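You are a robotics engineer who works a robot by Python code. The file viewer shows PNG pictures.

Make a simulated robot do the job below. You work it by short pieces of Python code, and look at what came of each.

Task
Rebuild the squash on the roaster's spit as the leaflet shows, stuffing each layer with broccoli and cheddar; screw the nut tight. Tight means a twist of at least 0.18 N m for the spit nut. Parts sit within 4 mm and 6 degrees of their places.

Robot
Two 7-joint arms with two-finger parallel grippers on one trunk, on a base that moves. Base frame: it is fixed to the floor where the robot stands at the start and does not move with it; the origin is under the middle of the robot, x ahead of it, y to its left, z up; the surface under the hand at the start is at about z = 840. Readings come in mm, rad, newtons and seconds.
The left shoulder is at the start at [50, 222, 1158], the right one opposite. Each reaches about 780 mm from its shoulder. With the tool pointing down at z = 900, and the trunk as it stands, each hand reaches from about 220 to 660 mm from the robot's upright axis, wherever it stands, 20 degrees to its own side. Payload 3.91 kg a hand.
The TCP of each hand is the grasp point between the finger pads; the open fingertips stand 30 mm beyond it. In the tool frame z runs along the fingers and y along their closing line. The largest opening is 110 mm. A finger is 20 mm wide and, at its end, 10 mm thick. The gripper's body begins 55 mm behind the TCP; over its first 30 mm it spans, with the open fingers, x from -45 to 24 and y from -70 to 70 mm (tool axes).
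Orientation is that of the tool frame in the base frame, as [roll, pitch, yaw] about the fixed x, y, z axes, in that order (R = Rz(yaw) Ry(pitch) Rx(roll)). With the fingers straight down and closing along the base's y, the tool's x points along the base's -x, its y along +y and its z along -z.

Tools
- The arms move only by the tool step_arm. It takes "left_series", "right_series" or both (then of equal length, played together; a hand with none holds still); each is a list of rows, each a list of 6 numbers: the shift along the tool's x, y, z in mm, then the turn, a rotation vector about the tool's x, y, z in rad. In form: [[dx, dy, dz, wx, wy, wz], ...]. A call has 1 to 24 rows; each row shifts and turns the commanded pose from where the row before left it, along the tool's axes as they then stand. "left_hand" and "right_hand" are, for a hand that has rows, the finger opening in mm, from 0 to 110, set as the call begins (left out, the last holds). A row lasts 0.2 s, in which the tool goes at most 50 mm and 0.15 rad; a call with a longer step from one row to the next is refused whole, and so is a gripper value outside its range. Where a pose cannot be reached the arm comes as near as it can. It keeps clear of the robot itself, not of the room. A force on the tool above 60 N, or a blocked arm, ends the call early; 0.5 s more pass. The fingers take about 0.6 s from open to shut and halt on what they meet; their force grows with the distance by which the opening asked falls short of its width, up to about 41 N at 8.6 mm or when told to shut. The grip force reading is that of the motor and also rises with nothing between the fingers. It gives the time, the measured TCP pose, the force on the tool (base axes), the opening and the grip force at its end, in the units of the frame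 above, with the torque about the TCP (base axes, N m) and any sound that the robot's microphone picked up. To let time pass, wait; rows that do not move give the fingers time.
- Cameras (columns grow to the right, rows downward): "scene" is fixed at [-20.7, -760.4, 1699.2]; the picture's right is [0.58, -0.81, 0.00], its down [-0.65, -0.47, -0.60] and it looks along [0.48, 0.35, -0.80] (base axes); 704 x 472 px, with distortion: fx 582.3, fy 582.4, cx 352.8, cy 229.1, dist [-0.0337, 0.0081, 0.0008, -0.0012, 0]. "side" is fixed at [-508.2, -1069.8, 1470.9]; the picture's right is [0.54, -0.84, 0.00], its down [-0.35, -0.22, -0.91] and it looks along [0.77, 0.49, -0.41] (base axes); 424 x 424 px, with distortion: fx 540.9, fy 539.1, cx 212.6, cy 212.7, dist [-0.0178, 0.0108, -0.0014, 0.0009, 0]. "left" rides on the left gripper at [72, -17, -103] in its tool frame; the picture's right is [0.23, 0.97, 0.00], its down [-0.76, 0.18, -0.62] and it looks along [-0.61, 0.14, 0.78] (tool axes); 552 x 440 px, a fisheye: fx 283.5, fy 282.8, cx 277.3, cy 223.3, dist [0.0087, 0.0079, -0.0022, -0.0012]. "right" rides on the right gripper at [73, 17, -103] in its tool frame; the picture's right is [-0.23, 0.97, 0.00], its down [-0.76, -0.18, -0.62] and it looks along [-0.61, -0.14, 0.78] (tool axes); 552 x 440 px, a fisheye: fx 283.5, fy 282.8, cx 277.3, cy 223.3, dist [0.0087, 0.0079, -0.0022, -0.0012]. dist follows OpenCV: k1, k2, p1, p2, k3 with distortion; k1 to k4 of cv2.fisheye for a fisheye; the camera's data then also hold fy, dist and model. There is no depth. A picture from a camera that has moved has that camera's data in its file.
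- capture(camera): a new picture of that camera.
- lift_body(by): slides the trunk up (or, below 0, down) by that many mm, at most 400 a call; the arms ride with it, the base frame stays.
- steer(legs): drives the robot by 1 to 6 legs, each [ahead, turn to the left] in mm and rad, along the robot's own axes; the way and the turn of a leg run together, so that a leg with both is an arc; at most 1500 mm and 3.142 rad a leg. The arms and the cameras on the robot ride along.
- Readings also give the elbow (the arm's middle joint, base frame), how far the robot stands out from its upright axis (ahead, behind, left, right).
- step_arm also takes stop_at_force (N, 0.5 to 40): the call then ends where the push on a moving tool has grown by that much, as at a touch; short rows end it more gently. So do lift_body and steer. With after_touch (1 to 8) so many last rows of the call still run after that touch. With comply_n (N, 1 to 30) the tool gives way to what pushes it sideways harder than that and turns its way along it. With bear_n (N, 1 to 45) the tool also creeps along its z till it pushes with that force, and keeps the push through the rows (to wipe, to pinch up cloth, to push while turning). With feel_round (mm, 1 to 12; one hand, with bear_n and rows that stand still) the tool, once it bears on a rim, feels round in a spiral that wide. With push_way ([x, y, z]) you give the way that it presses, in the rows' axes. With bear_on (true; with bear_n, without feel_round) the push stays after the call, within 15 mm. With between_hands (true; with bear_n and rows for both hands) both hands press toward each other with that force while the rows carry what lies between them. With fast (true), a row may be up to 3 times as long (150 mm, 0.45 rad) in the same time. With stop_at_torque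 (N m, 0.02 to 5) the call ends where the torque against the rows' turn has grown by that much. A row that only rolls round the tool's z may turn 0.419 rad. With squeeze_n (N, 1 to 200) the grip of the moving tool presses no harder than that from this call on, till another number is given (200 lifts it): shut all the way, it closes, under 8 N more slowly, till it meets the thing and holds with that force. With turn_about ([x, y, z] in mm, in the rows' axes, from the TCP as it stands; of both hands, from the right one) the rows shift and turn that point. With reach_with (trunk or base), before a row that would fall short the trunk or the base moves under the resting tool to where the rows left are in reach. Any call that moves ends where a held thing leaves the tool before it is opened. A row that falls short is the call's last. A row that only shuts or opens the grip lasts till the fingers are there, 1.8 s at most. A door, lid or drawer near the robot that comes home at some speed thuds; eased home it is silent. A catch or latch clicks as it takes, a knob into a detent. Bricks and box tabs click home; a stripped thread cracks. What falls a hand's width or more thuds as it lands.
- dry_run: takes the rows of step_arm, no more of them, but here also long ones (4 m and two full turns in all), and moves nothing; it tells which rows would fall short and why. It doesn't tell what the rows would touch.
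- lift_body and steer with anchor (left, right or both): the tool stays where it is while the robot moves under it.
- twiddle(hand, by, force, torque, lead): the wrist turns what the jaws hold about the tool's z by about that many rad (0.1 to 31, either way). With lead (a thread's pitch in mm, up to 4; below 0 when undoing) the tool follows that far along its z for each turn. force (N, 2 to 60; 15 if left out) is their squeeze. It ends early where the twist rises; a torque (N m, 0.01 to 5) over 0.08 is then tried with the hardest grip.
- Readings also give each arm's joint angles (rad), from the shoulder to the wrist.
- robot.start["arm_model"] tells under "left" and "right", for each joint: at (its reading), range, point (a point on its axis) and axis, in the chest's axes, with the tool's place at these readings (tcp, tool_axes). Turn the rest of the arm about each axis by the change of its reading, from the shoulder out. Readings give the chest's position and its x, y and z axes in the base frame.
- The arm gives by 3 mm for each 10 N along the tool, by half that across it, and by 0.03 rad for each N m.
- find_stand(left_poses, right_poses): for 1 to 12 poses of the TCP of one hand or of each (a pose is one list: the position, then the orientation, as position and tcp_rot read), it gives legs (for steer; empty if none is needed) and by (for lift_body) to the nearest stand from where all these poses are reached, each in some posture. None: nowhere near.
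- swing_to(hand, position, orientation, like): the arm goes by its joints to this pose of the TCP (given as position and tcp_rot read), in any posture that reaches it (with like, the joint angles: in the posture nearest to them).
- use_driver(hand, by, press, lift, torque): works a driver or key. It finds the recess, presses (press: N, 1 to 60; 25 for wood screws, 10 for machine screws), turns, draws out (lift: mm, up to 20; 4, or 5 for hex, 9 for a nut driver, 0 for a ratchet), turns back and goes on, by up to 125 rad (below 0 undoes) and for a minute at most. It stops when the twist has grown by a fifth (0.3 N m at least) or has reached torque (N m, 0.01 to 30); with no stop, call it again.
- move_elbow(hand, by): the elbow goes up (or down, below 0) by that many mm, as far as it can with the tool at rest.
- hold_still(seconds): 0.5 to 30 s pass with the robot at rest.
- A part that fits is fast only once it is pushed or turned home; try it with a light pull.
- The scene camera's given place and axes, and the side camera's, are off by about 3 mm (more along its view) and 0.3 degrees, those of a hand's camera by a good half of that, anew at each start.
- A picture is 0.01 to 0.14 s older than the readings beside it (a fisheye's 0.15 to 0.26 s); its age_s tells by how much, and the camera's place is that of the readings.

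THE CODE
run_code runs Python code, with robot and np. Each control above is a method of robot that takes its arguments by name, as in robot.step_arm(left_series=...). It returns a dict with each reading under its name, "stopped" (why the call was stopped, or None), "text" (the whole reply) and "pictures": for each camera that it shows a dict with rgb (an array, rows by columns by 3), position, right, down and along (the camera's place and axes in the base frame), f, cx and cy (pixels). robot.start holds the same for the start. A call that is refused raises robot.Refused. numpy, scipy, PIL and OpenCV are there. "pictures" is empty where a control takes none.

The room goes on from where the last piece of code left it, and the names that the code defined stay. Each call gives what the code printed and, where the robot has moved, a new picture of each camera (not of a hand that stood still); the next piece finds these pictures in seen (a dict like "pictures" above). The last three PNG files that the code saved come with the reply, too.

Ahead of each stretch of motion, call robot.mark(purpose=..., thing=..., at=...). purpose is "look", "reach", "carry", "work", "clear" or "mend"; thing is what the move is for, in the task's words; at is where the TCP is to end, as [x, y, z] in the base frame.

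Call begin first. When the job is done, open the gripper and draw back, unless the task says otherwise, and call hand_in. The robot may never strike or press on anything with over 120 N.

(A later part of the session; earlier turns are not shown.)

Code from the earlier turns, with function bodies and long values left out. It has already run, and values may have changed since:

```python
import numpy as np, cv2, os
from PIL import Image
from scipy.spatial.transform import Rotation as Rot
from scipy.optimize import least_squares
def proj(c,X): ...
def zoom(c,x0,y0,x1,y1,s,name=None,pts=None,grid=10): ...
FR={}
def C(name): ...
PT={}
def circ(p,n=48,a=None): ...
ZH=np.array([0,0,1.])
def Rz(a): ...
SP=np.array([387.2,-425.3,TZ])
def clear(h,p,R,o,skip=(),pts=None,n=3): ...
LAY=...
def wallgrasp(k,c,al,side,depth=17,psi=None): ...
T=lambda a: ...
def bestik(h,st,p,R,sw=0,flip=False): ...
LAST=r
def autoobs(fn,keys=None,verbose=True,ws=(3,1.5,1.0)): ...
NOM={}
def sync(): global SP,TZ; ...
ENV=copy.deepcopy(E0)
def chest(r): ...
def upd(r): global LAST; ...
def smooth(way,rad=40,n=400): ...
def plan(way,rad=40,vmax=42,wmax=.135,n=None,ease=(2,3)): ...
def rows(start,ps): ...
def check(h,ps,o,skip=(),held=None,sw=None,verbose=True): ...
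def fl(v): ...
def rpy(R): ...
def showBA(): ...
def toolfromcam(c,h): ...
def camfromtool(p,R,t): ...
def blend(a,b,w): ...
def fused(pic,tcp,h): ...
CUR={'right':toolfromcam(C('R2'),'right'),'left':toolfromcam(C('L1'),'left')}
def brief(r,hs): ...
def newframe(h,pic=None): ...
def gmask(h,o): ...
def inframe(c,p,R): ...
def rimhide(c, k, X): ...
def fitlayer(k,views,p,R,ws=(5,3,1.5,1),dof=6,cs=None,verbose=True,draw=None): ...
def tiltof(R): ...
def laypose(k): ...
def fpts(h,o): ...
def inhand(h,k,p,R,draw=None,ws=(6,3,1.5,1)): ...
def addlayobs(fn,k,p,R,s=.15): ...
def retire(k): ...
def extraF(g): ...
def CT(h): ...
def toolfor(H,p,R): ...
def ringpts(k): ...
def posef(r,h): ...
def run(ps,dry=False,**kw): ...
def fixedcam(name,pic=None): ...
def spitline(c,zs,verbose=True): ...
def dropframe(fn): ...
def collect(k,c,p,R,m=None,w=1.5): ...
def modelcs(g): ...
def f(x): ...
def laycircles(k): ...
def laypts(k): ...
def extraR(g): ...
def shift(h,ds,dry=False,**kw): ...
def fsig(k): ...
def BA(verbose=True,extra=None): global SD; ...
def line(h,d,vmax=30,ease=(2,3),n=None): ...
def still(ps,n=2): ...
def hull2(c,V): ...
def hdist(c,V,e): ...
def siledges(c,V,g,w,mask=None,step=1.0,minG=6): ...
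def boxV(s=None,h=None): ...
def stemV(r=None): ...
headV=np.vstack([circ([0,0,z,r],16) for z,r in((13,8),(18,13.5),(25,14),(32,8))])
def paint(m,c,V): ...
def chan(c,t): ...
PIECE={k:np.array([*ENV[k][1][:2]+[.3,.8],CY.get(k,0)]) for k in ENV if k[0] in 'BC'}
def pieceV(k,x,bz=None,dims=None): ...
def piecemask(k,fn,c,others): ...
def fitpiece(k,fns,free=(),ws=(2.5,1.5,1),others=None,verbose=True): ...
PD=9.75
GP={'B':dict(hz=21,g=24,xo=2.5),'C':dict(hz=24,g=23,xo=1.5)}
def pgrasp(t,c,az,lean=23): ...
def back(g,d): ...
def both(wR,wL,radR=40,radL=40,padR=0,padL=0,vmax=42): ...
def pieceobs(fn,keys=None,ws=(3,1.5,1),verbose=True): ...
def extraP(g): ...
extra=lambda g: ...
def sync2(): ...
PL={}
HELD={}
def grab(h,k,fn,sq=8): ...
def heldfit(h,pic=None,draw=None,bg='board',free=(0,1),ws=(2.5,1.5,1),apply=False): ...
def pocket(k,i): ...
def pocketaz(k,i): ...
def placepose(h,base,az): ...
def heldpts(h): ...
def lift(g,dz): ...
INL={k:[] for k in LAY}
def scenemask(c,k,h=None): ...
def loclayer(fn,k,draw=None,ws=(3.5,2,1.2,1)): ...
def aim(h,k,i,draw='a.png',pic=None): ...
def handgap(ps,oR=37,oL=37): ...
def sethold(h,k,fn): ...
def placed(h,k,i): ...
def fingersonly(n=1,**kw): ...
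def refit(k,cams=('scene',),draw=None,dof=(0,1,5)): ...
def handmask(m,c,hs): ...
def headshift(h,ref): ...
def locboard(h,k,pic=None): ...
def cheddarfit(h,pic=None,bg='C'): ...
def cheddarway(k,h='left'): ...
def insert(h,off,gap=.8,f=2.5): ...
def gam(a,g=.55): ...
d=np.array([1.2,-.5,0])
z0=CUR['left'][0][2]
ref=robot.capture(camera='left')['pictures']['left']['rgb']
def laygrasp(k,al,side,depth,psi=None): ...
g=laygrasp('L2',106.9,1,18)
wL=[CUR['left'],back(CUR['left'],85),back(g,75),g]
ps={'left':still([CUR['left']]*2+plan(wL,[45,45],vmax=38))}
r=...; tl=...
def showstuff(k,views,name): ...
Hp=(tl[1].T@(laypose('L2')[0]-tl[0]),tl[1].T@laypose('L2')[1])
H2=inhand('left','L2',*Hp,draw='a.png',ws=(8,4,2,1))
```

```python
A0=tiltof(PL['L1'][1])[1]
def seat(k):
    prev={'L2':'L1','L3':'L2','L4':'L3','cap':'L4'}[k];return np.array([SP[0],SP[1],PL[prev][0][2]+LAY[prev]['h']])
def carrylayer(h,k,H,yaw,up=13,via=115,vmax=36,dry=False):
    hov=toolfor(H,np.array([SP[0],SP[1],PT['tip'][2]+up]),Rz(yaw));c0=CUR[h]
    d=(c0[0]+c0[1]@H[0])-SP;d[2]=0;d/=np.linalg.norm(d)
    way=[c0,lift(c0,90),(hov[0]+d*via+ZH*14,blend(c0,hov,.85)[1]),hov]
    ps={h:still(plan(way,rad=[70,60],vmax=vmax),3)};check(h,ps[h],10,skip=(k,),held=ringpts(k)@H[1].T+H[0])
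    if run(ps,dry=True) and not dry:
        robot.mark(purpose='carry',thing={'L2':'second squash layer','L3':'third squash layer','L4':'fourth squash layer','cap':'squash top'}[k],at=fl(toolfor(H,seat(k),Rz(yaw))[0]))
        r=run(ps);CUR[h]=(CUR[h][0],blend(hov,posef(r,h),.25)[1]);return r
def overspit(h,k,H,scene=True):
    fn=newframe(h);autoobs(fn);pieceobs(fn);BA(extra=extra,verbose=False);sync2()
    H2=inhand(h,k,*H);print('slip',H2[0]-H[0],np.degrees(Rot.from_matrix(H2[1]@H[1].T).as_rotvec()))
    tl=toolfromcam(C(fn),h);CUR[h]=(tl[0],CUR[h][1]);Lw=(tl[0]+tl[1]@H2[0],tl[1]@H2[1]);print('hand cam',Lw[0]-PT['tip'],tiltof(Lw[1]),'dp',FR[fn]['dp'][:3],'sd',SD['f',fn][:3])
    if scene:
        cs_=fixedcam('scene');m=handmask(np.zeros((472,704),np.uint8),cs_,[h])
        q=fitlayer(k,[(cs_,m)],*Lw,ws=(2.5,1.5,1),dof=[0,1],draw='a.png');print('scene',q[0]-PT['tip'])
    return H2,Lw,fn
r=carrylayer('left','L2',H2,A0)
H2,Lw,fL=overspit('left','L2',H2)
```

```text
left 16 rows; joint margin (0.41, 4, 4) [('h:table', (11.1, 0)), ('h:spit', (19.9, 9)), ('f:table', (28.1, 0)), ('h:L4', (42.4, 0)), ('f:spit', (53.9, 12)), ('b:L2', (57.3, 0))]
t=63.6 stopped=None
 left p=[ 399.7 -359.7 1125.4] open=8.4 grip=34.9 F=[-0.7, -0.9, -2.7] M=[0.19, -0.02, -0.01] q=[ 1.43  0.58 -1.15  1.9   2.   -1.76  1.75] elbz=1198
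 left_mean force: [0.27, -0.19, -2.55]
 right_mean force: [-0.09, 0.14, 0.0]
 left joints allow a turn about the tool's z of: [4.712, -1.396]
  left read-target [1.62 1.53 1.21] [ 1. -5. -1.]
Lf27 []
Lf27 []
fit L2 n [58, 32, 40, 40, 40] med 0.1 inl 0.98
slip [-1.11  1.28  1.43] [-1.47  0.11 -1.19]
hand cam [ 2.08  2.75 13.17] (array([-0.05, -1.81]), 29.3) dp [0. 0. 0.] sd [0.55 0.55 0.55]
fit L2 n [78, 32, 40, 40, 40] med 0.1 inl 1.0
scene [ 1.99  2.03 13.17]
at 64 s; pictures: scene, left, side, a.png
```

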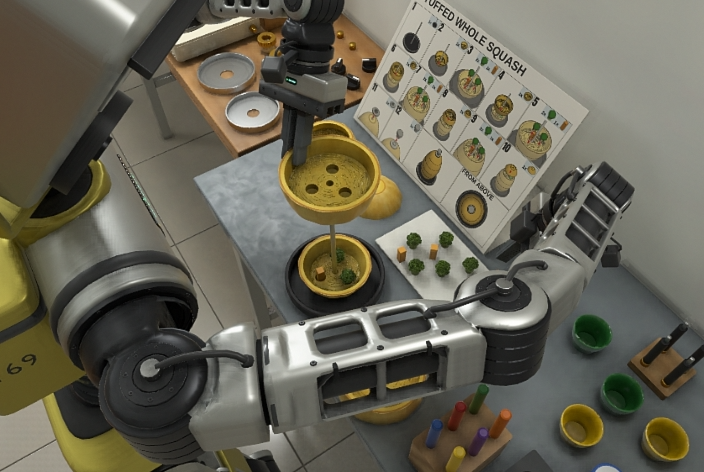

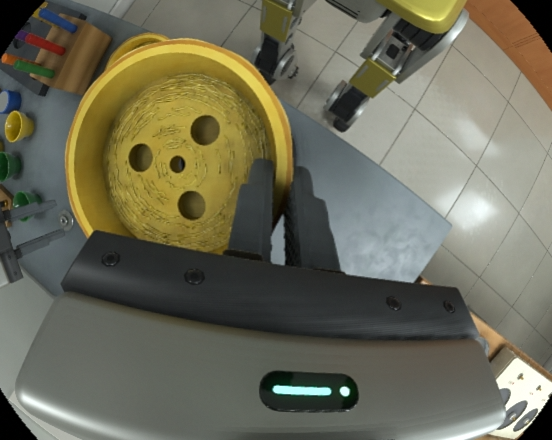

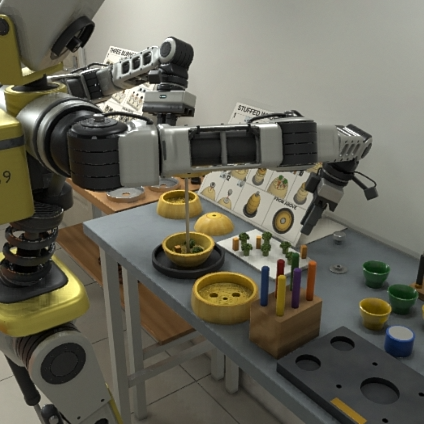

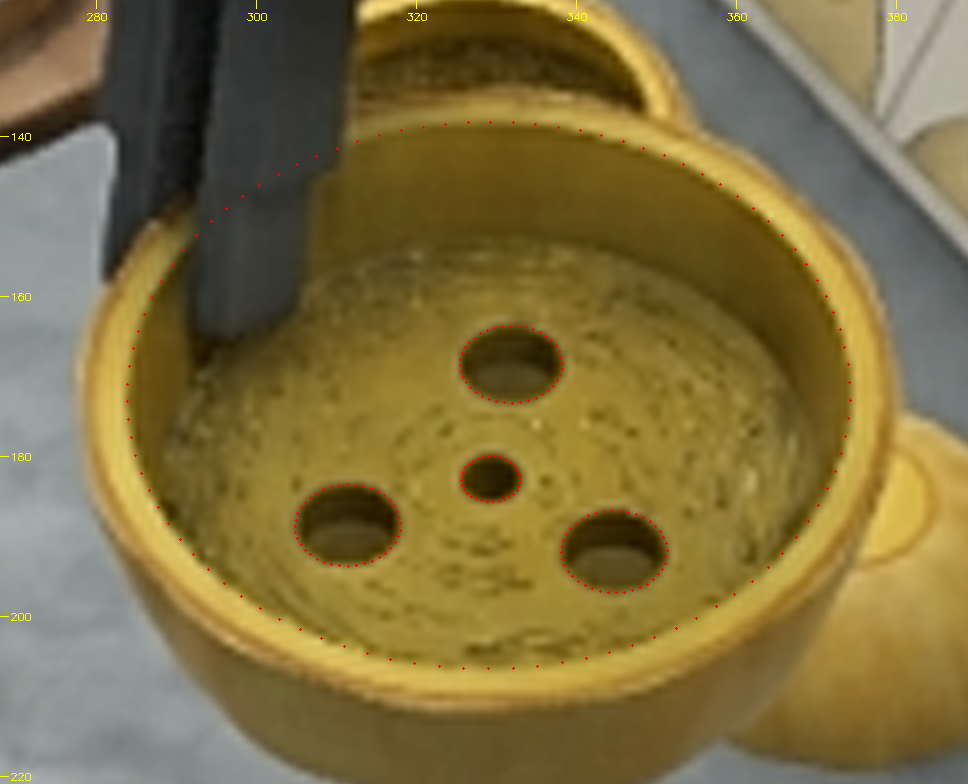

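```python
def thread(h,Lw,off,yaw,depth=20,f=4):
    """Lw: measured layer pose; off: its base minus the tip"""
    dR=Rz(yaw)@Lw[1].T;p,R=CUR[h];b=Lw[0];rv=Rot.from_matrix(dR).as_rotvec();ps=[]
    zs=[2.5,5.5,8.5,11.5]+list(np.arange(off[2]+2,off[2]+depth+.1,(depth-2)/4))
    for i,z in enumerate(zs):
        u=min(1,(i+1)/2);Q=Rot.from_rotvec(rv*u).as_matrix()
        ps.append((b+Q@(p-b)-np.array([off[0]*u,off[1]*u,z]),Q@R))
    r=run({h:ps},stop_at_force=f);CUR[h]=(CUR[h][0],ps[-1][1]);return r
r=thread('left',Lw,np.array([2.0,2.2,13.2]),A0)
cs_=fixedcam('scene');m=handmask(np.zeros((472,704),np.uint8),cs_,['left'])
q=fitlayer('L2',[(cs_,m)],PT['tip']-ZH*20,Rz(A0),ws=(3,1.5,1),draw='a.png');print(q[0]-PT['tip'],tiltof(q[1]))
```

```text
t=65.8 stopped=None
 left p=[ 397.6 -358.8 1090.3] open=8.4 grip=34.5 F=[-0.3, -0.2, -2.9] M=[0.19, -0.03, -0.03] q=[ 1.34  0.61 -1.18  1.94  1.92 -1.7   1.7 ] elbz=1171
 left joints allow a turn about the tool's z of: [4.712, -1.396]
  left read-target [-0.52  1.41 -0.73] [ 0.  1. -1.]
fit L2 n [79, 26, 40, 40, 40] med 0.1 inl 0.99
[ -0.97   0.07 -20.1 ] (array([ 0.42, -0.22]), 28.6)
at 66 s; pictures: scene, left, side, a.png
```

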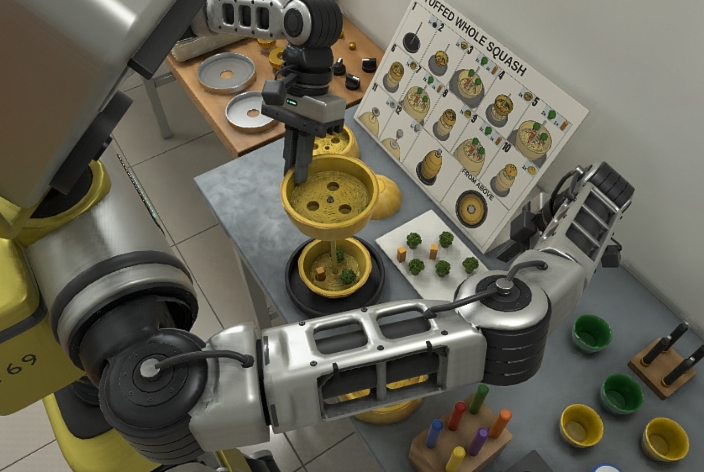

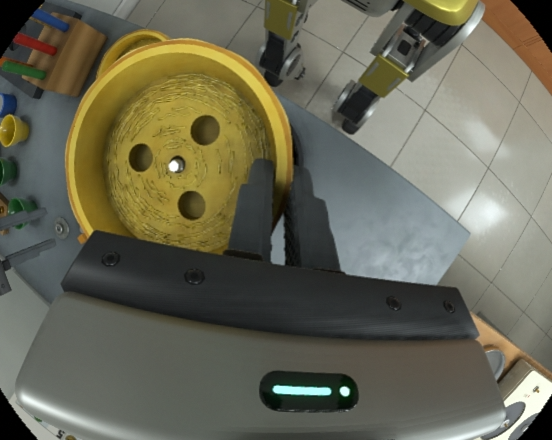

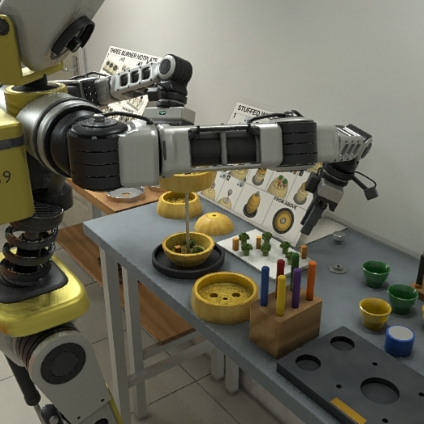

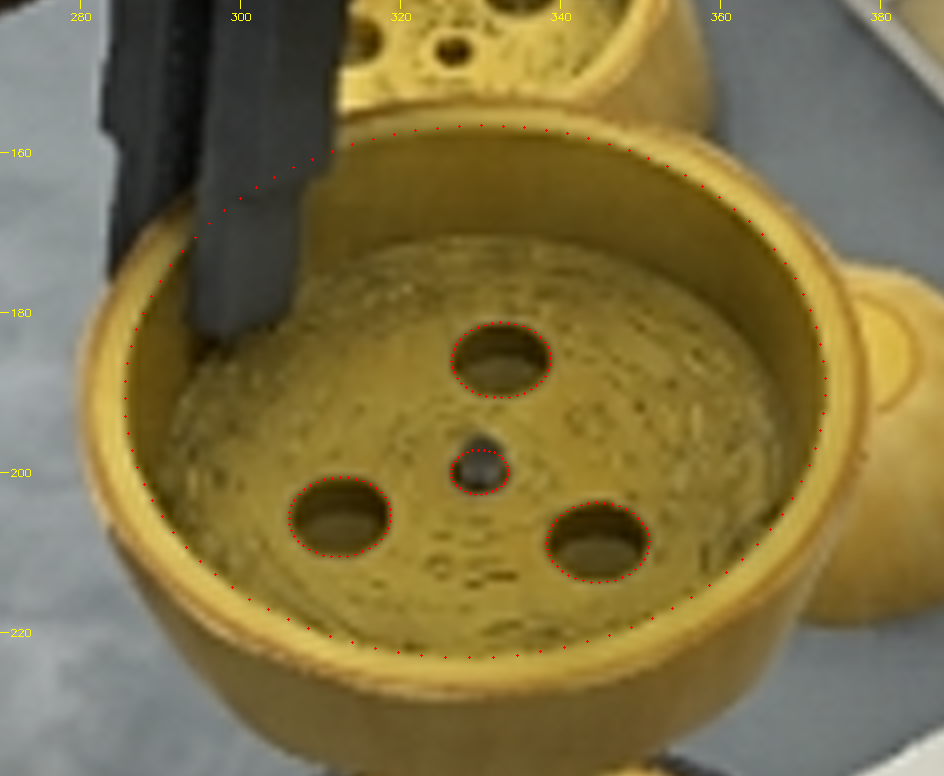

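```python
def slide(h,k,zbase,dxy=(0,0),margin=7):
    drop=zbase-seat(k)[2];print('drop',drop);Rk=CUR[h][1]
    ps=line(h,[dxy[0],dxy[1],-(drop-margin)],vmax=26);check(h,ps,10,skip=(k,))
    r=run({h:ps});CUR[h]=(ps[-1][0],Rk);F=np.array(r[h+'_wrist_force'])
    if r['stopped'] is None and np.hypot(*F[:2])<4:
        r=shift(h,[[0,0,-z] for z in (2.5,4.5,6.2,7.6,9,10.5)],stop_at_force=3)
    return r
r=slide('left','L2',q[0][2],(.5,0))
cs_=fixedcam('scene');m=handmask(np.zeros((472,704),np.uint8),cs_,['left']);PL['L2']=(seat('L2'),Rz(A0));m|=scenemask(cs_,'L2')
cd_=fixedcam('side');md=handmask(scenemask(cd_,'L2'),cd_,['left'])
q=fitlayer('L2',[(cs_,m),(cd_,md)],*PL['L2'],ws=(3,1.5,1),draw='a.png');print(q[0]-seat('L2'),tiltof(q[1]))
```

```text
drop 152.80756709006425
left 9 rows; joint margin (0.32, 6, 0) [('b:spit', (15.1, 5)), ('f:L1', (25.0, 8)), ('f:spit', (42.1, 2)), ('f:inB1', (43.7, 8)), ('f:inC1', (47.1, 8)), ('f:roaster', (48.0, 8))]
t=68.0 stopped=None
 left p=[ 396.4 -359.6  943.3] open=8.4 grip=33.8 F=[-0.2, 0.7, -2.4] M=[0.15, -0.04, 0.03] q=[ 1.09  0.62 -1.36  1.88  1.63 -1.48  1.51] elbz=1110
 left joints allow a turn about the tool's z of: [4.363, -1.396]
  left read-target [-2.01  0.04 -1.63] [ 0.  1. -1.]
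t=69.4 stopped=stopped in row 5 (left hand): the force on the tool changed by as much as was asked; the commanded pose now lies on the row's line, as far along as the tool got
 left p=[ 398.6 -359.   940. ] open=8.4 grip=33.8 F=[0.4, 0.6, -2.0] M=[0.12, -0.07, 0.01] q=[ 1.09  0.63 -1.36  1.87  1.62 -1.48  1.5 ] elbz=1104
 left joints allow a turn about the tool's z of: [4.363, -1.396]
 stopped in row 5 (left hand): the force on the tool changed by as much as was asked; the commanded pose now lies on the row's line, as far along as the tool got
  left read-target [0.19 0.64 5.57] [-2. -0. -0.]
fit L2 n [76, 17, 40, 40, 64, 20, 8] med 0.1 inl 0.95
[-0.56  0.66  1.41] (array([ 0.6 , -0.19]), 29.0)
at 69 s; pictures: scene, left, side, a.png
```

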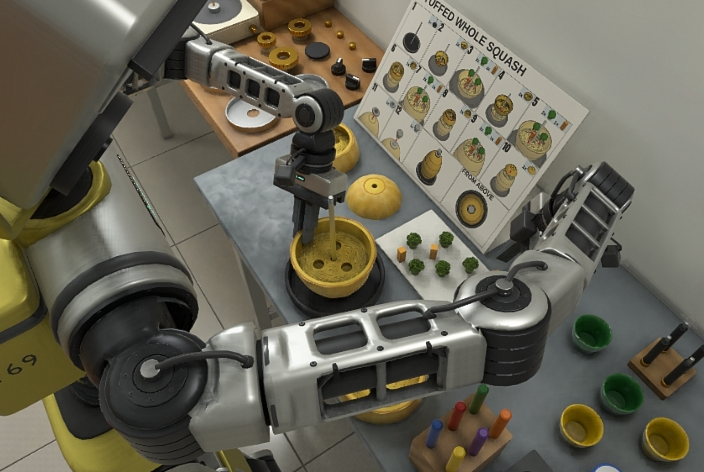

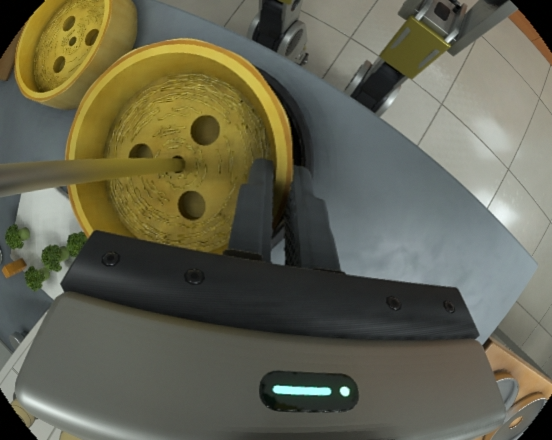

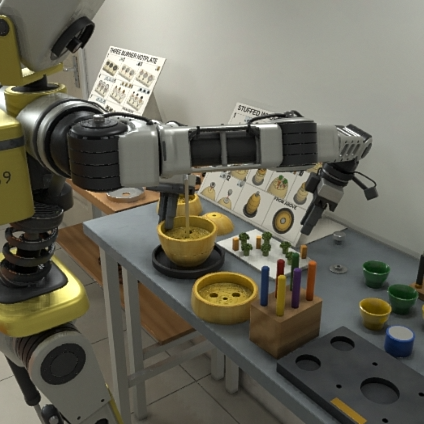

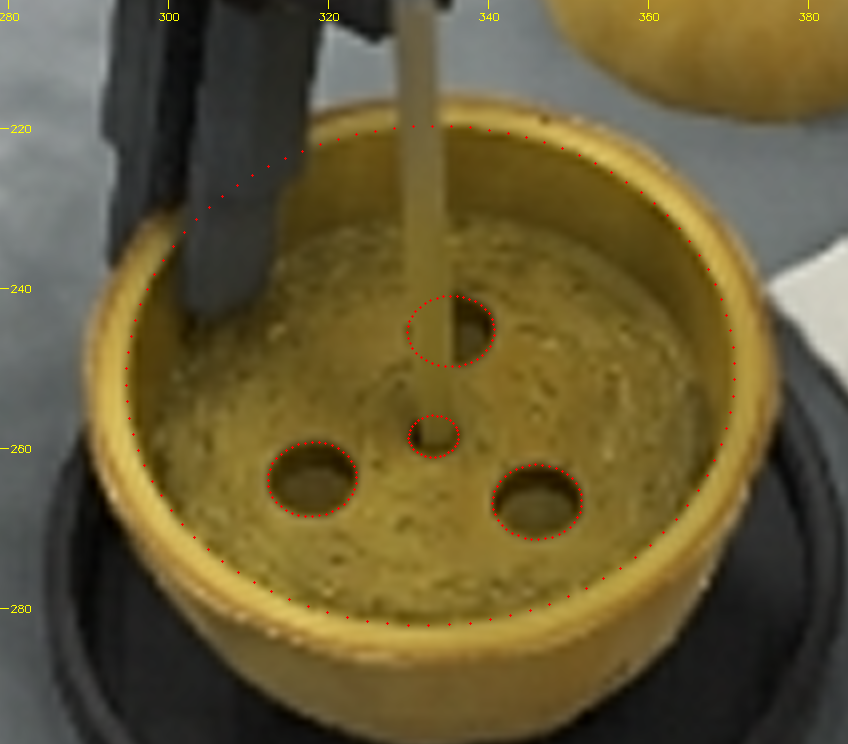

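```python
PL['L2']=(seat('L2'),Rz(A0));ENV['L2']=('L2',seat('L2'))
def bestaz(h,k,azs,o=37,lean=23):
    for az in azs:
        g=pgrasp(k[0],ENV[k][1],az,lean);q,e,mg,j,pts=bestik(h,chest(LAST),*g,sw=-5)
        print(k,az,'m%.2f/j%d'%(mg,j),'e%.0f'%e,clear(h,*g,o,(k,),pts,2))
bestaz('left','B8',[35,45,55,65]);bestaz('right','B4',[-75,-66,-55])
gL=pgrasp('B',ENV['B8'][1],48);gB=pgrasp('B',ENV['B4'][1],T(-45))
c0=CUR['left'];up_=back(c0,45)
mid=(np.array([500,-365,1005.]),blend(c0,gL,.45)[1])
wL=[c0,up_,mid,back(gL,65),gL];wR=[CUR['right'],back(gB,35),gB]
pl=[c0]*2+plan(wL,[25,60,35],vmax=38);ps={'left':still(pl),'right':still([CUR['right']]*(len(pl)-7)+plan(wR,n=7))}
check('left',ps['left'][:6],24);check('left',ps['left'],37);check('right',ps['right'],37);handgap(ps);print(run(ps,dry=True))
```

```text
B8 35 m0.53/j2 e0 [(2.7, 'f:C3'), (7.0, 'f:C2')]
B8 45 m0.59/j2 e0 [(2.7, 'f:C2'), (6.9, 'f:C3')]
B8 55 m0.64/j2 e0 [(-1.9, 'f:C2'), (11.5, 'f:C3')]
B8 65 m0.68/j2 e0 [(-2.3, 'f:C2'), (12.2, 'f:B2')]
B4 -75 m0.58/j6 e0 [(4.4, 'f:C4'), (6.8, 'f:B3')]
B4 -66 m0.52/j6 e0 [(8.2, 'f:B3'), (8.9, 'f:C4')]
B4 -55 m0.44/j6 e0 [(9.8, 'f:B3'), (14.3, 'f:C4')]
left 6 rows; joint margin (0.42, 6, 5) [('f:L2', (5.1, 0)), ('b:spit', (15.8, 0)), ('f:L1', (21.7, 0)), ('f:spit', (35.8, 0)), ('f:inB1', (37.1, 0)), ('f:inC1', (40.7, 0))]
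left 26 rows; joint margin (0.39, 6, 10) [('f:C2', (1.2, 23)), ('f:B8', (5.1, 23)), ('f:C3', (8.4, 23)), ('f:L2', (8.6, 0)), ('f:B2', (14.5, 23)), ('b:spit', (15.8, 0))]
right 26 rows; joint margin (0.52, 6, 16) [('f:B4', (5.1, 22)), ('f:B3', (8.3, 23)), ('f:C4', (9.0, 23)), ('f:table', (22.3, 23)), ('f:B6', (31.7, 23)), ('b:C4', (56.5, 23))]
hand gap (79, 25)
Traceback (most recent call last):
  File "code73", line 13, in <module>
    check('left',ps['left'][:6],24);check('left',ps['left'],37);check('right',ps['right'],37);handgap(ps);print(run(ps,dry=True))
                                                                                                                ~~~^^^^^^^^^^^^^
  File "code36", line 8, in run
    t=robot.dry_run(**a)['text'];ok='every row is in reach' in t
      ~~~~~~~~~~~~~^^^^^
Refused: the rows must be a list of 1 to 24 entries
at 69 s; pictures: none, as the robot has not moved
```

```python
gL=pgrasp('B',ENV['B8'][1],41);print(clear('left',*gL,34,('B8',)))
c0=CUR['left'];mid=(np.array([505,-372,1005.]),blend(c0,gL,.5)[1])
wL=[c0,back(c0,42),mid,back(gL,60)]
pl=plan(wL,[22,70],vmax=40,wmax=.147,ease=(1,2));print(len(pl))
robot.mark(purpose='clear',thing='second squash layer',at=fl(back(c0,42)[0]))
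ps={'left':pl};check('left',pl,34)
if run(ps,dry=True):
    fingersonly(2,left_hand=34)
    robot.mark(purpose='reach',thing='broccoli',at=fl(gL[0]))
    r=run(ps)
    cs_=fixedcam('scene');cd_=fixedcam('side')
    q=fitlayer('L2',[(c,handmask(scenemask(c,'L2'),c,NOM)) for c in(cs_,cd_)],*PL['L2'],ws=(3,1.5,1),draw='a.png');print(q[0]-seat('L2'),tiltof(q[1]))
```

```text
[(4.6, 'f:C2'), (5.4, 'f:C3'), (16.8, 'f:B2')]
19
left 19 rows; joint margin (0.38, 6, 7) [('f:L2', (9.9, 0)), ('b:spit', (23.1, 0)), ('f:spit', (34.2, 0)), ('f:L1', (40.1, 0)), ('f:B8', (44.5, 18)), ('f:inB1', (49.6, 0))]
t=70.1 None {'left': (33.5, 0.1, [0.2, 0.2, -0.3])}
t=74.4 stopped=None
 left p=[ 540.8 -481.5  947.5] open=33.5 grip=0.0 F=[-0.6, 0.4, 0.1] M=[0.0, -0.01, -0.01] q=[ 1.2   0.21 -1.25  1.07  1.53 -1.47 -1.27] elbz=1126
 left joints allow a turn about the tool's z of: [1.571, -4.189]
  left read-target [-1.82 -1.58 -1.16] [-2.  3.  3.]
fit L2 n [92, 17, 40, 40, 92, 19, 10] med 0.1 inl 0.95
[-0.41  0.69  0.8 ] (array([ 0.22, -0.14]), 28.9)
at 74 s; pictures: scene, left, side, a.png
```

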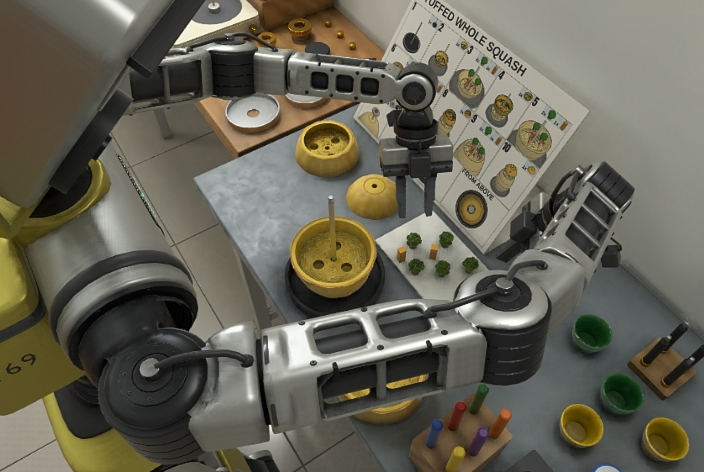

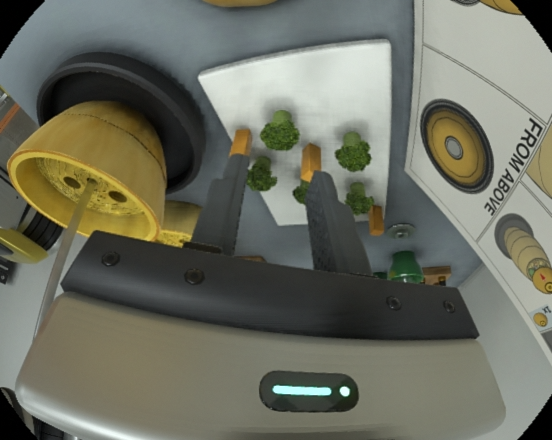

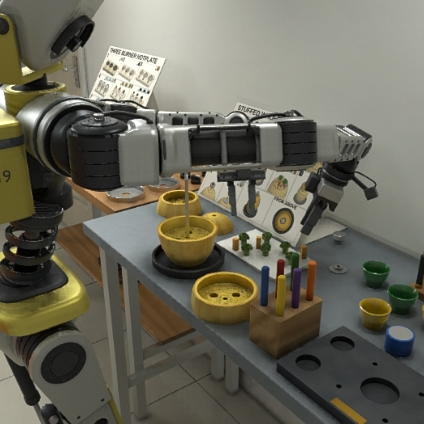

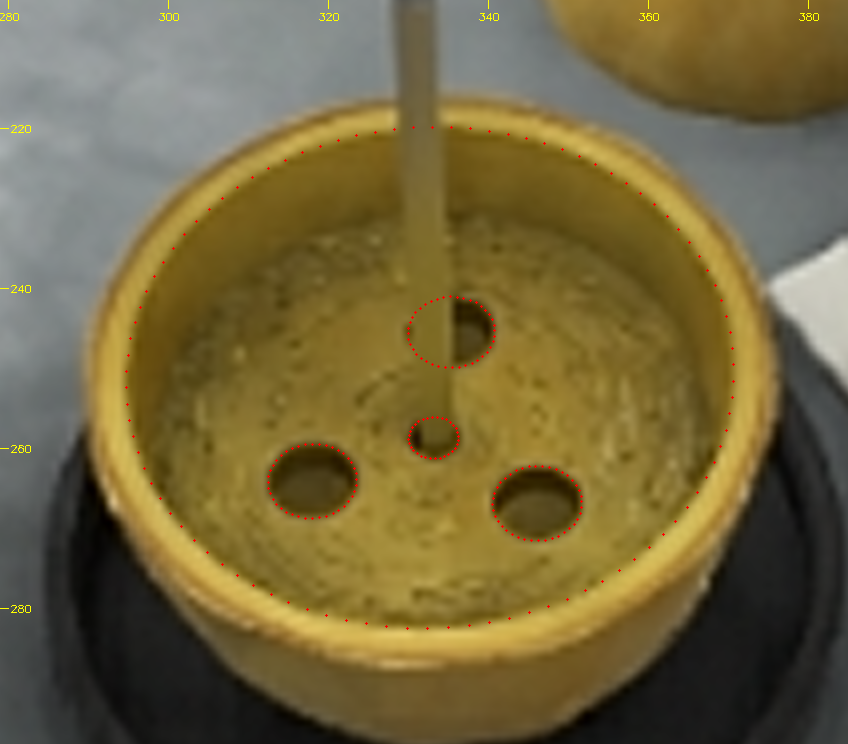

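```python
PL['L2']=(q[0],Rz(tiltof(q[1])[1]));ENV['L2']=('L2',q[0].copy())
CUR['left']=blend(pl[-1],CUR['left'],.4)
gB=pgrasp('B',ENV['B4'][1],T(-45))
ps=both([CUR['right'],back(gB,35),gB],[CUR['left'],back(gL,24)],vmax=28);ps={h:still(p) for h,p in ps.items()}
check('right',ps['right'],36);check('left',ps['left'],34);handgap(ps)
r=run(ps,right_hand=36)
fL=locboard('left','B8');print('want',[GP['B']['xo'],0,GP['B']['g']+24])
```

```text
right 8 rows; joint margin (0.54, 6, 0) [('f:B4', (4.6, 4)), ('f:B3', (8.8, 5)), ('f:C4', (9.0, 5)), ('f:table', (22.3, 5)), ('f:B6', (31.8, 5)), ('b:C4', (56.5, 5))]
left 8 rows; joint margin (0.54, 6, 0) [('f:B8', (12.6, 5)), ('f:C2', (18.4, 5)), ('f:C3', (18.9, 5)), ('f:B2', (23.5, 5)), ('f:B7', (42.5, 5)), ('f:table', (44.4, 5))]
hand gap (86, 7)
t=76.1 stopped=None
 right p=[ 497.  -644.1  891.8] open=35.9 grip=0.0 F=[-0.1, -0.5, 0.7] M=[-0.01, -0.04, -0.01] q=[ 1.42  0.38 -1.91  0.84 -1.02  1.34  1.11] elbz=1173
 left p=[ 533.5 -489.   915.4] open=33.5 grip=0.1 F=[0.0, -0.4, 0.8] M=[0.0, 0.0, 0.02] q=[ 1.15  0.17 -1.27  1.02  1.49 -1.42 -1.3 ] elbz=1109
 left_mean force: [0.14, 0.2, -0.01]
 right_mean force: [0.41, -0.1, 0.27]
 left joints allow a turn about the tool's z of: [1.571, -4.363]
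 right joints allow a turn about the tool's z of: [1.92, -4.189]
  right read-target [ 1.21  0.17 -1.64] [ 5. -0.  3.]
  left read-target [ 1.5   0.14 -0.12] [-2.  3.  3.]
Lf28 []
Lf28 [('B2', [-0.0, -0.1]), ('B3', [0.0, 0.0]), ('B7', [-0.1, -0.3]), ('B8', [0.1, 0.0]), ('C3', [-0.1, 0.2]), ('C4', [0.1, -0.0])]
Lf28 dp [-0.    0.26  0.04] cmd err [0.27 0.04 0.12]
B8 in tool [ 2.04 -0.49 48.37]
want [2.5, 0, 48]
at 76 s; pictures: scene, right, left, side
```

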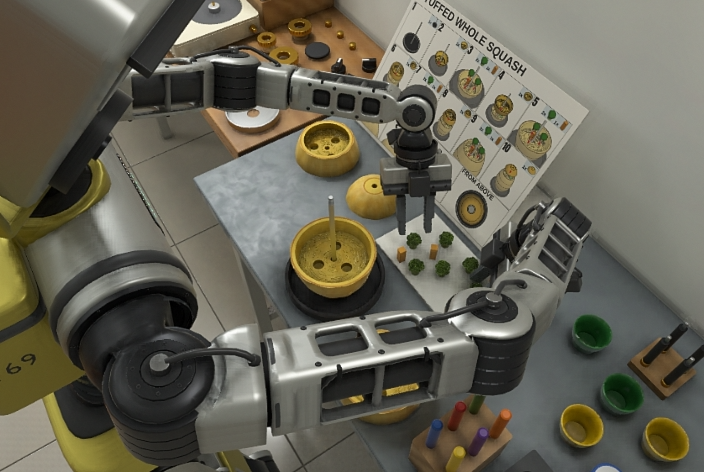

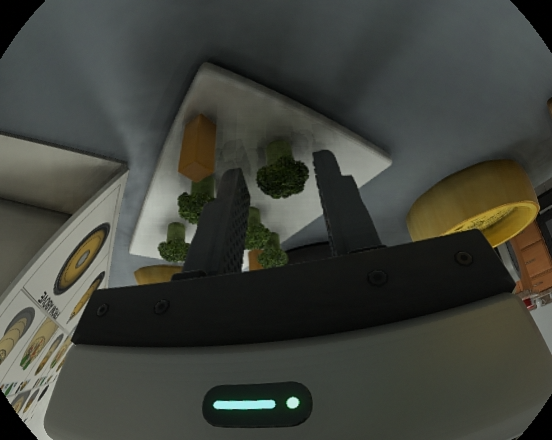

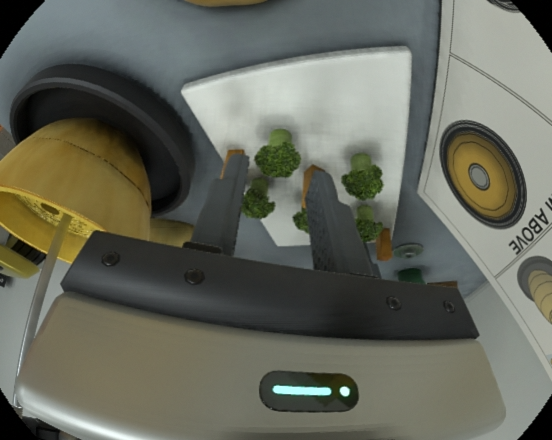

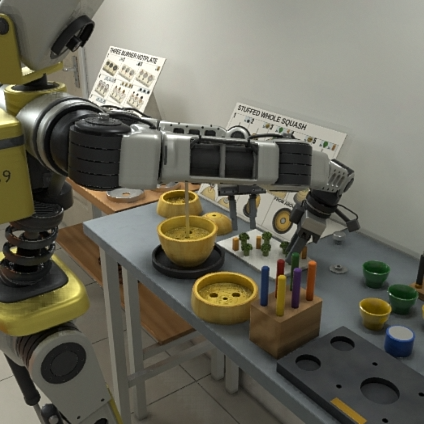

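```python
def finish(h,k,az,lean=23):
    g=pgrasp(k[0],ENV[k][1],az,lean);ps={h:still(plan([CUR[h],g],vmax=14,ease=(1,2)))};r=run(ps);return locboard(h,k)
def carrypiece(h,k,i,az=None,hover=6):
    az=pocketaz(k,i) if az is None else az;hv=placepose(h,pocket(k,i)+ZH*hover,az);c0=CUR[h];top_=lift(hv,46-hover)
    w1=(np.array([*c0[0][:2],max(c0[0][2]+50,top_[0][2]-30)]),c0[1]);d=c0[0]-top_[0];d[2]=0;L=np.linalg.norm(d)
    w2=(top_[0]+d/L*min(L*.55,75)+ZH*6,blend(c0,hv,.7)[1])
    return [c0,w1,w2,top_,hv],hv
fL=finish('left','B8',41)
fingersonly(2,left_hand=0,squeeze_n=8)
sethold('left','B8',fL);heldfit('left',draw='b.png',apply=True)
wL,hv=carrypiece('left','L2',0);ps={'left':still(plan(wL,[30,30,22],vmax=32))}
check('left',ps['left'],26,held=heldpts('left'))
```

```text
t=77.4 stopped=None
 left p=[ 526.1 -495.1  893.4] open=33.5 grip=0.0 F=[-1.4, -0.1, -0.8] M=[0.01, 0.02, 0.0] q=[ 1.12  0.14 -1.28  0.98  1.47 -1.38 -1.31] elbz=1098
 left_mean force: [-0.06, 0.27, -0.12]
 right_mean force: [0.24, -0.43, 0.02]
 left joints allow a turn about the tool's z of: [1.571, -4.363]
  left read-target [1.16 0.18 0.01] [ 2. -1.  0.]
Lf29 []
Lf29 [('B2', [-0.1, -0.1]), ('B7', [0.1, -0.1]), ('B8', [-0.0, 0.1]), ('C4', [0.2, 0.3])]
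Lf29 dp [ 0.1  -0.11  0.36] cmd err [ 0.05 -0.37 -0.09]
B8 in tool [ 2.25 -0.57 23.98]
t=78.4 None {'left': (26.6, 8.2, [-0.4, 0.9, 0.9])}
held B8 shift y, axis [ 0.46 -0.6 ] n 52 med 0.1
left 13 rows; joint margin (0.41, 6, 6) [('f:C2', (5.1, 0)), ('h:L2', (6.2, 10)), ('f:C3', (6.9, 0)), ('h:spit', (9.2, 9)), ('b:spit', (9.8, 8)), ('f:spit', (13.5, 7))]
at 78 s; pictures: scene, left, side, b.png
```

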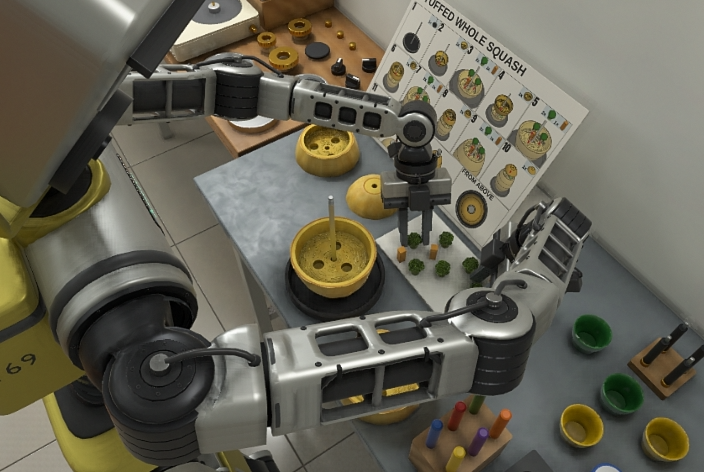

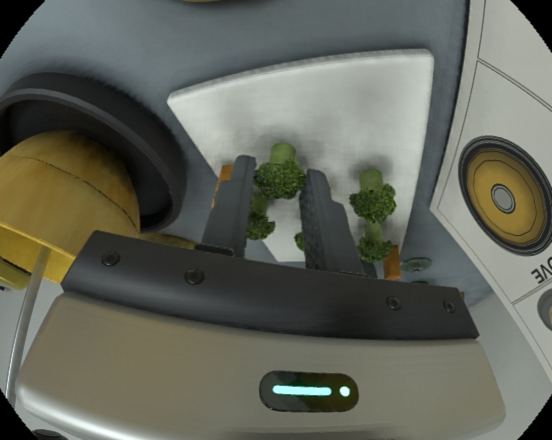

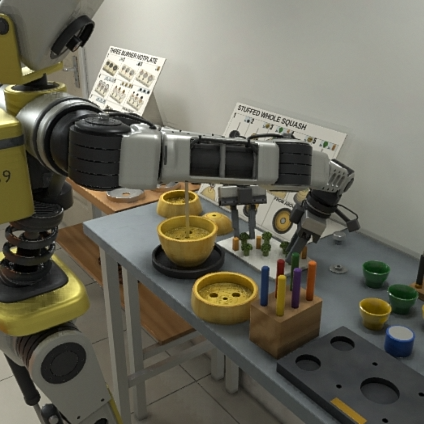

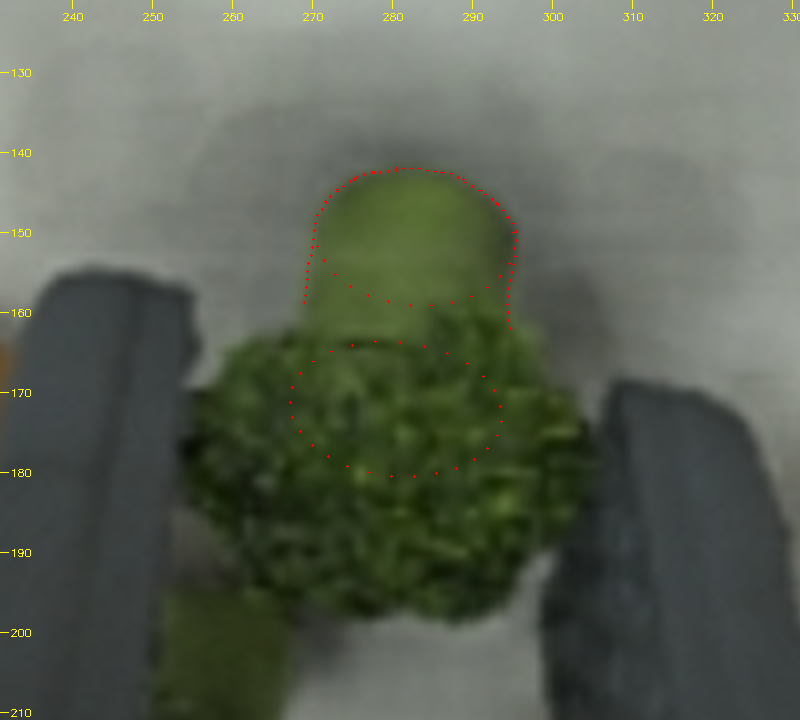

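```python
HELD['left']['p']=HELD['left']['p']-np.array([[0,1,0],HELD['left']['R'][:,2]]).T@np.array([.46,-.6])
def heldfit(h,pic=None,draw=None,bg='board',ws=(2.5,1.5,1),apply=False):
    Hh=HELD[h];k=Hh['k'];pic=robot.capture(camera=h)['pictures'][h] if pic is None else pic;c=dict(CT(h),rgb=pic['rgb'])
    V0=(boxV() if k[0]=='C' else stemV())@Hh['R'].T+Hh['p'];m=gmask(h,LAST[h+'_opening']+1.5)
    if k[0]=='B': paint(m,c,headV@Hh['R'].T+Hh['p'])
    g=chan(c,k[0] if bg=='board' else k[0]+'2');x=np.zeros(2);z=Hh['R'][:,2];o=np.array([1.,0,0])-z*z[0];o/=np.linalg.norm(o)
    B=np.array([[0,1,0],o]).T
    for w in ws:
        e=siledges(c,V0+B@x,g,w,m,minG=4)
        if len(e)<6: print('few edges');return None
        s=least_squares(lambda y:np.r_[hdist(c,V0+B@y,e),y*.02],x,loss='cauchy',f_scale=.3);x=s.x
    print('held',k,'shift y, outward',x,'n',len(e),'med',np.median(np.abs(s.fun[:-2])).round(2))
    if draw:
        uv=proj(c,V0+B@x);mid_=uv.mean(0).astype(int);zoom(c,mid_[0]-50,mid_[1]-40,mid_[0]+50,mid_[1]+50,6,draw,pts=np.vstack([uv,e]))
    if apply: Hh['p']=Hh['p']+B@x
    return x
heldfit('left',apply=True)
wL,hv=carrypiece('left','L2',0);ps={'left':still(plan(wL,[30,30,22],vmax=32))}
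if run(ps,dry=True):
    robot.mark(purpose='carry',thing='broccoli',at=fl(lift(hv,-6-PD)[0]))
    r=run(ps);off,x=aim('left','L2',0)
```

```text
held B8 shift y, outward [0.39 0.6 ] n 53 med 0.11
t=81.1 stopped=None
 left p=[ 416.  -407.5  955.6] open=26.6 grip=8.4 F=[0.2, 0.8, 0.3] M=[-0.01, -0.01, 0.0] q=[ 1.08  0.49 -1.26  1.8   1.5  -1.52 -1.05] elbz=1096
 left_mean force: [0.45, 0.06, -0.07]
 right_mean force: [0.13, 0.05, 0.1]
 left joints allow a turn about the tool's z of: [1.92, -4.014]
  left read-target [-0.39  1.1   1.7 ] [ 1. -5. -3.]
held B8 shift y, outward [-0.06  0.01] n 29 med 0.2
loc L2 [136, 15] med 0.1 inl 0.98 dp [-0.   -0.63  1.29] [-1.   2.6  0.7] marks 7
piece base - pocket mouth [-1.18 -0.03  6.67] tilt (array([-0.27,  0.13]), -12.1) cmd err [-1.23 -0.37  0.  ]
at 81 s; pictures: scene, left, side, a.png
```

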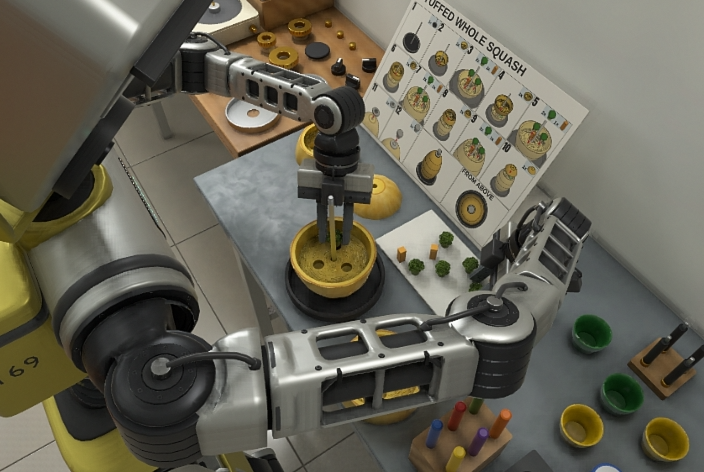

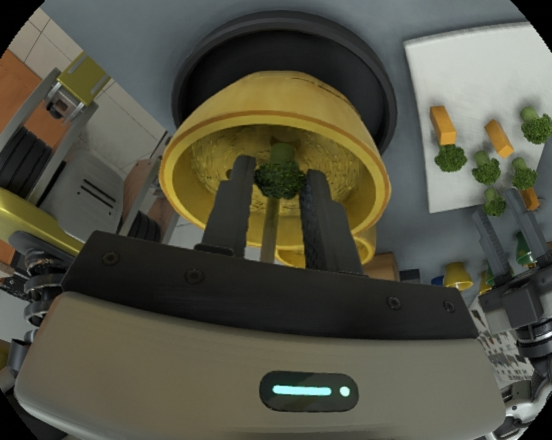

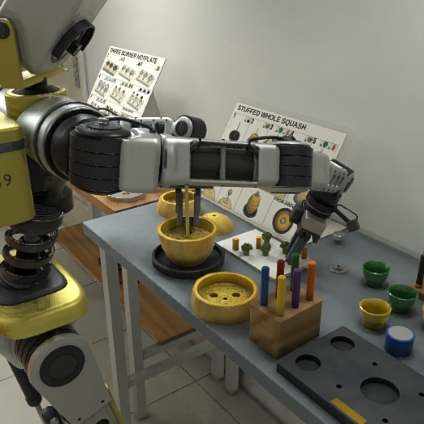

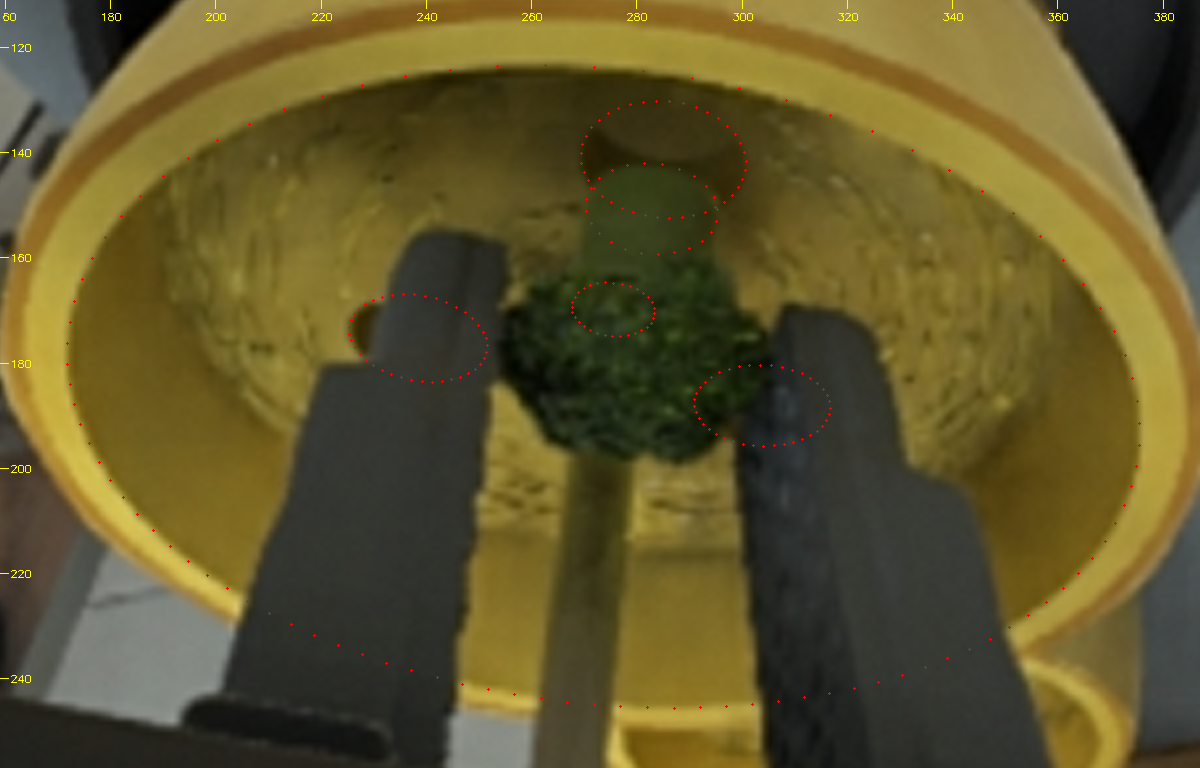

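```python
r=insert('left',off)
fR=locboard('right','B4')
```

```text
t=82.5 stopped=None
 left p=[ 415.8 -408.1  939.6] open=26.6 grip=8.4 F=[-0.2, 0.3, -0.5] M=[0.0, 0.0, 0.01] q=[ 1.05  0.49 -1.27  1.78  1.48 -1.5  -1.07] elbz=1089
 left joints allow a turn about the tool's z of: [1.92, -4.014]
  left read-target [-0.39  0.4   0.63] [ 1. -3. -2.]
went down 15.0 of 15.6
piece moved in the fingers (px) 0 0 0.83
Rf31 []
Rf31 [('B2', [-0.0, -0.0]), ('B4', [-0.1, -0.1]), ('B6', [-0.1, -0.0]), ('B7', [-0.0, -0.2]), ('C4', [0.1, 0.1])]
Rf31 dp [-0.24 -0.21 -0.5 ] cmd err [ 0.82 -0.4  -0.5 ]
B4 in tool [ 1.24  1.02 23.25]
at 83 s; pictures: scene, left, side
```

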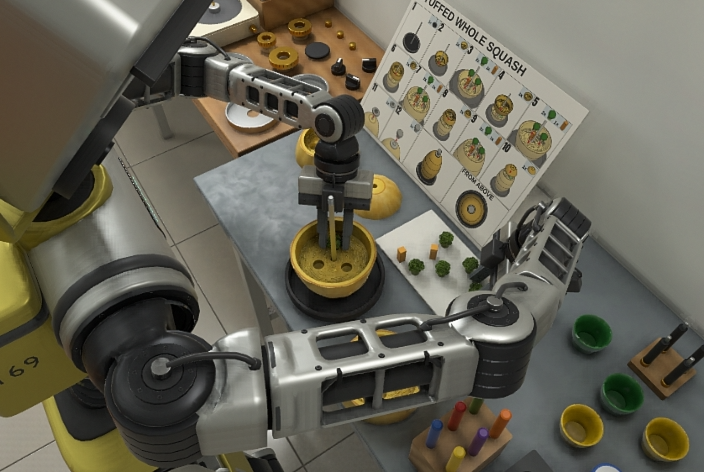

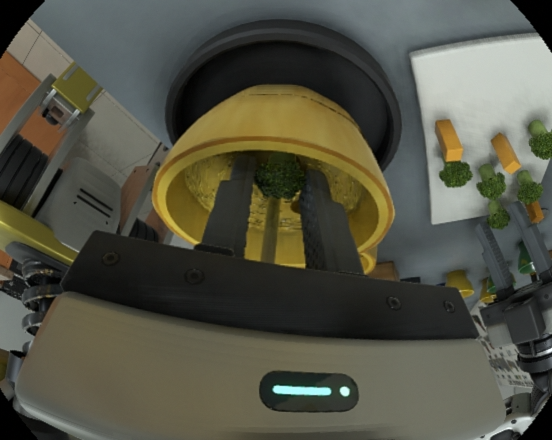

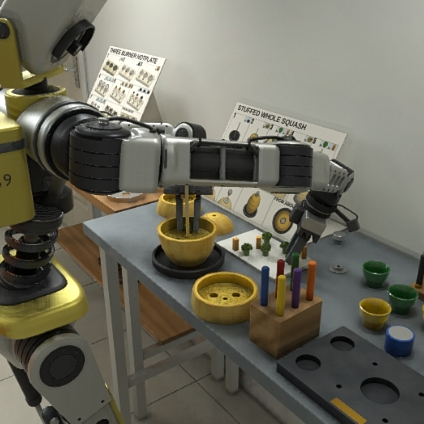

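```python
bestaz('left','C2',[PIECE['C2'][2]+90],o=20)
robot.mark(purpose='clear',thing='broccoli',at=fl(CUR['left'][0]))
fingersonly(2,left_hand=33,right_hand=0,squeeze_n=8)
placed('left','L2',0);sethold('right','B4',fR);heldfit('right',apply=True,draw='b.png')
gC=pgrasp('C',ENV['C2'][1],PIECE['C2'][2]+90);waitL=(back(gC,110)[0]+np.array([25,50,0]),gC[1])
wR,hv=carrypiece('right','L2',2);wL=[CUR['left'],back(CUR['left'],65),waitL]
pr=plan(wR,[30,30,22],vmax=34);pl=plan(wL,35,32);ps={'right':still(pr),'left':still(pl,len(pr)+2-len(pl))}
check('right',ps['right'],26,held=heldpts('right'));check('left',ps['left'],33);g_=handgap(ps);print(run(ps,dry=True))
```

```text
C2 60.89298473918553 m0.71/j2 e0 [(6.8, 'f:B7'), (7.0, 'b:L2')]
t=83.7 None {'right': (26.7, 9.3, [0.7, -0.4, 0.1]), 'left': (32.6, 0.0, [0.1, 0.0, 0.2])}
held B4 shift y, outward [-0.36  0.1 ] n 34 med 0.15
right 14 rows; joint margin (0.52, 7, 10) [('h:L2', (6.2, 11)), ('h:spit', (8.8, 10)), ('b:spit', (10.4, 10)), ('f:spit', (13.9, 10)), ('f:C4', (14.0, 0)), ('f:B3', (14.2, 0))]
left 14 rows; joint margin (0.42, 6, 2) [('f:inB8', (3.0, 0)), ('f:L2', (10.3, 0)), ('b:spit', (12.5, 0)), ('f:spit', (17.8, 0)), ('f:L1', (28.6, 0)), ('f:inB1', (32.8, 0))]
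hand gap (78, 9)
True
at 84 s; pictures: scene, right, left, side, b.png
```

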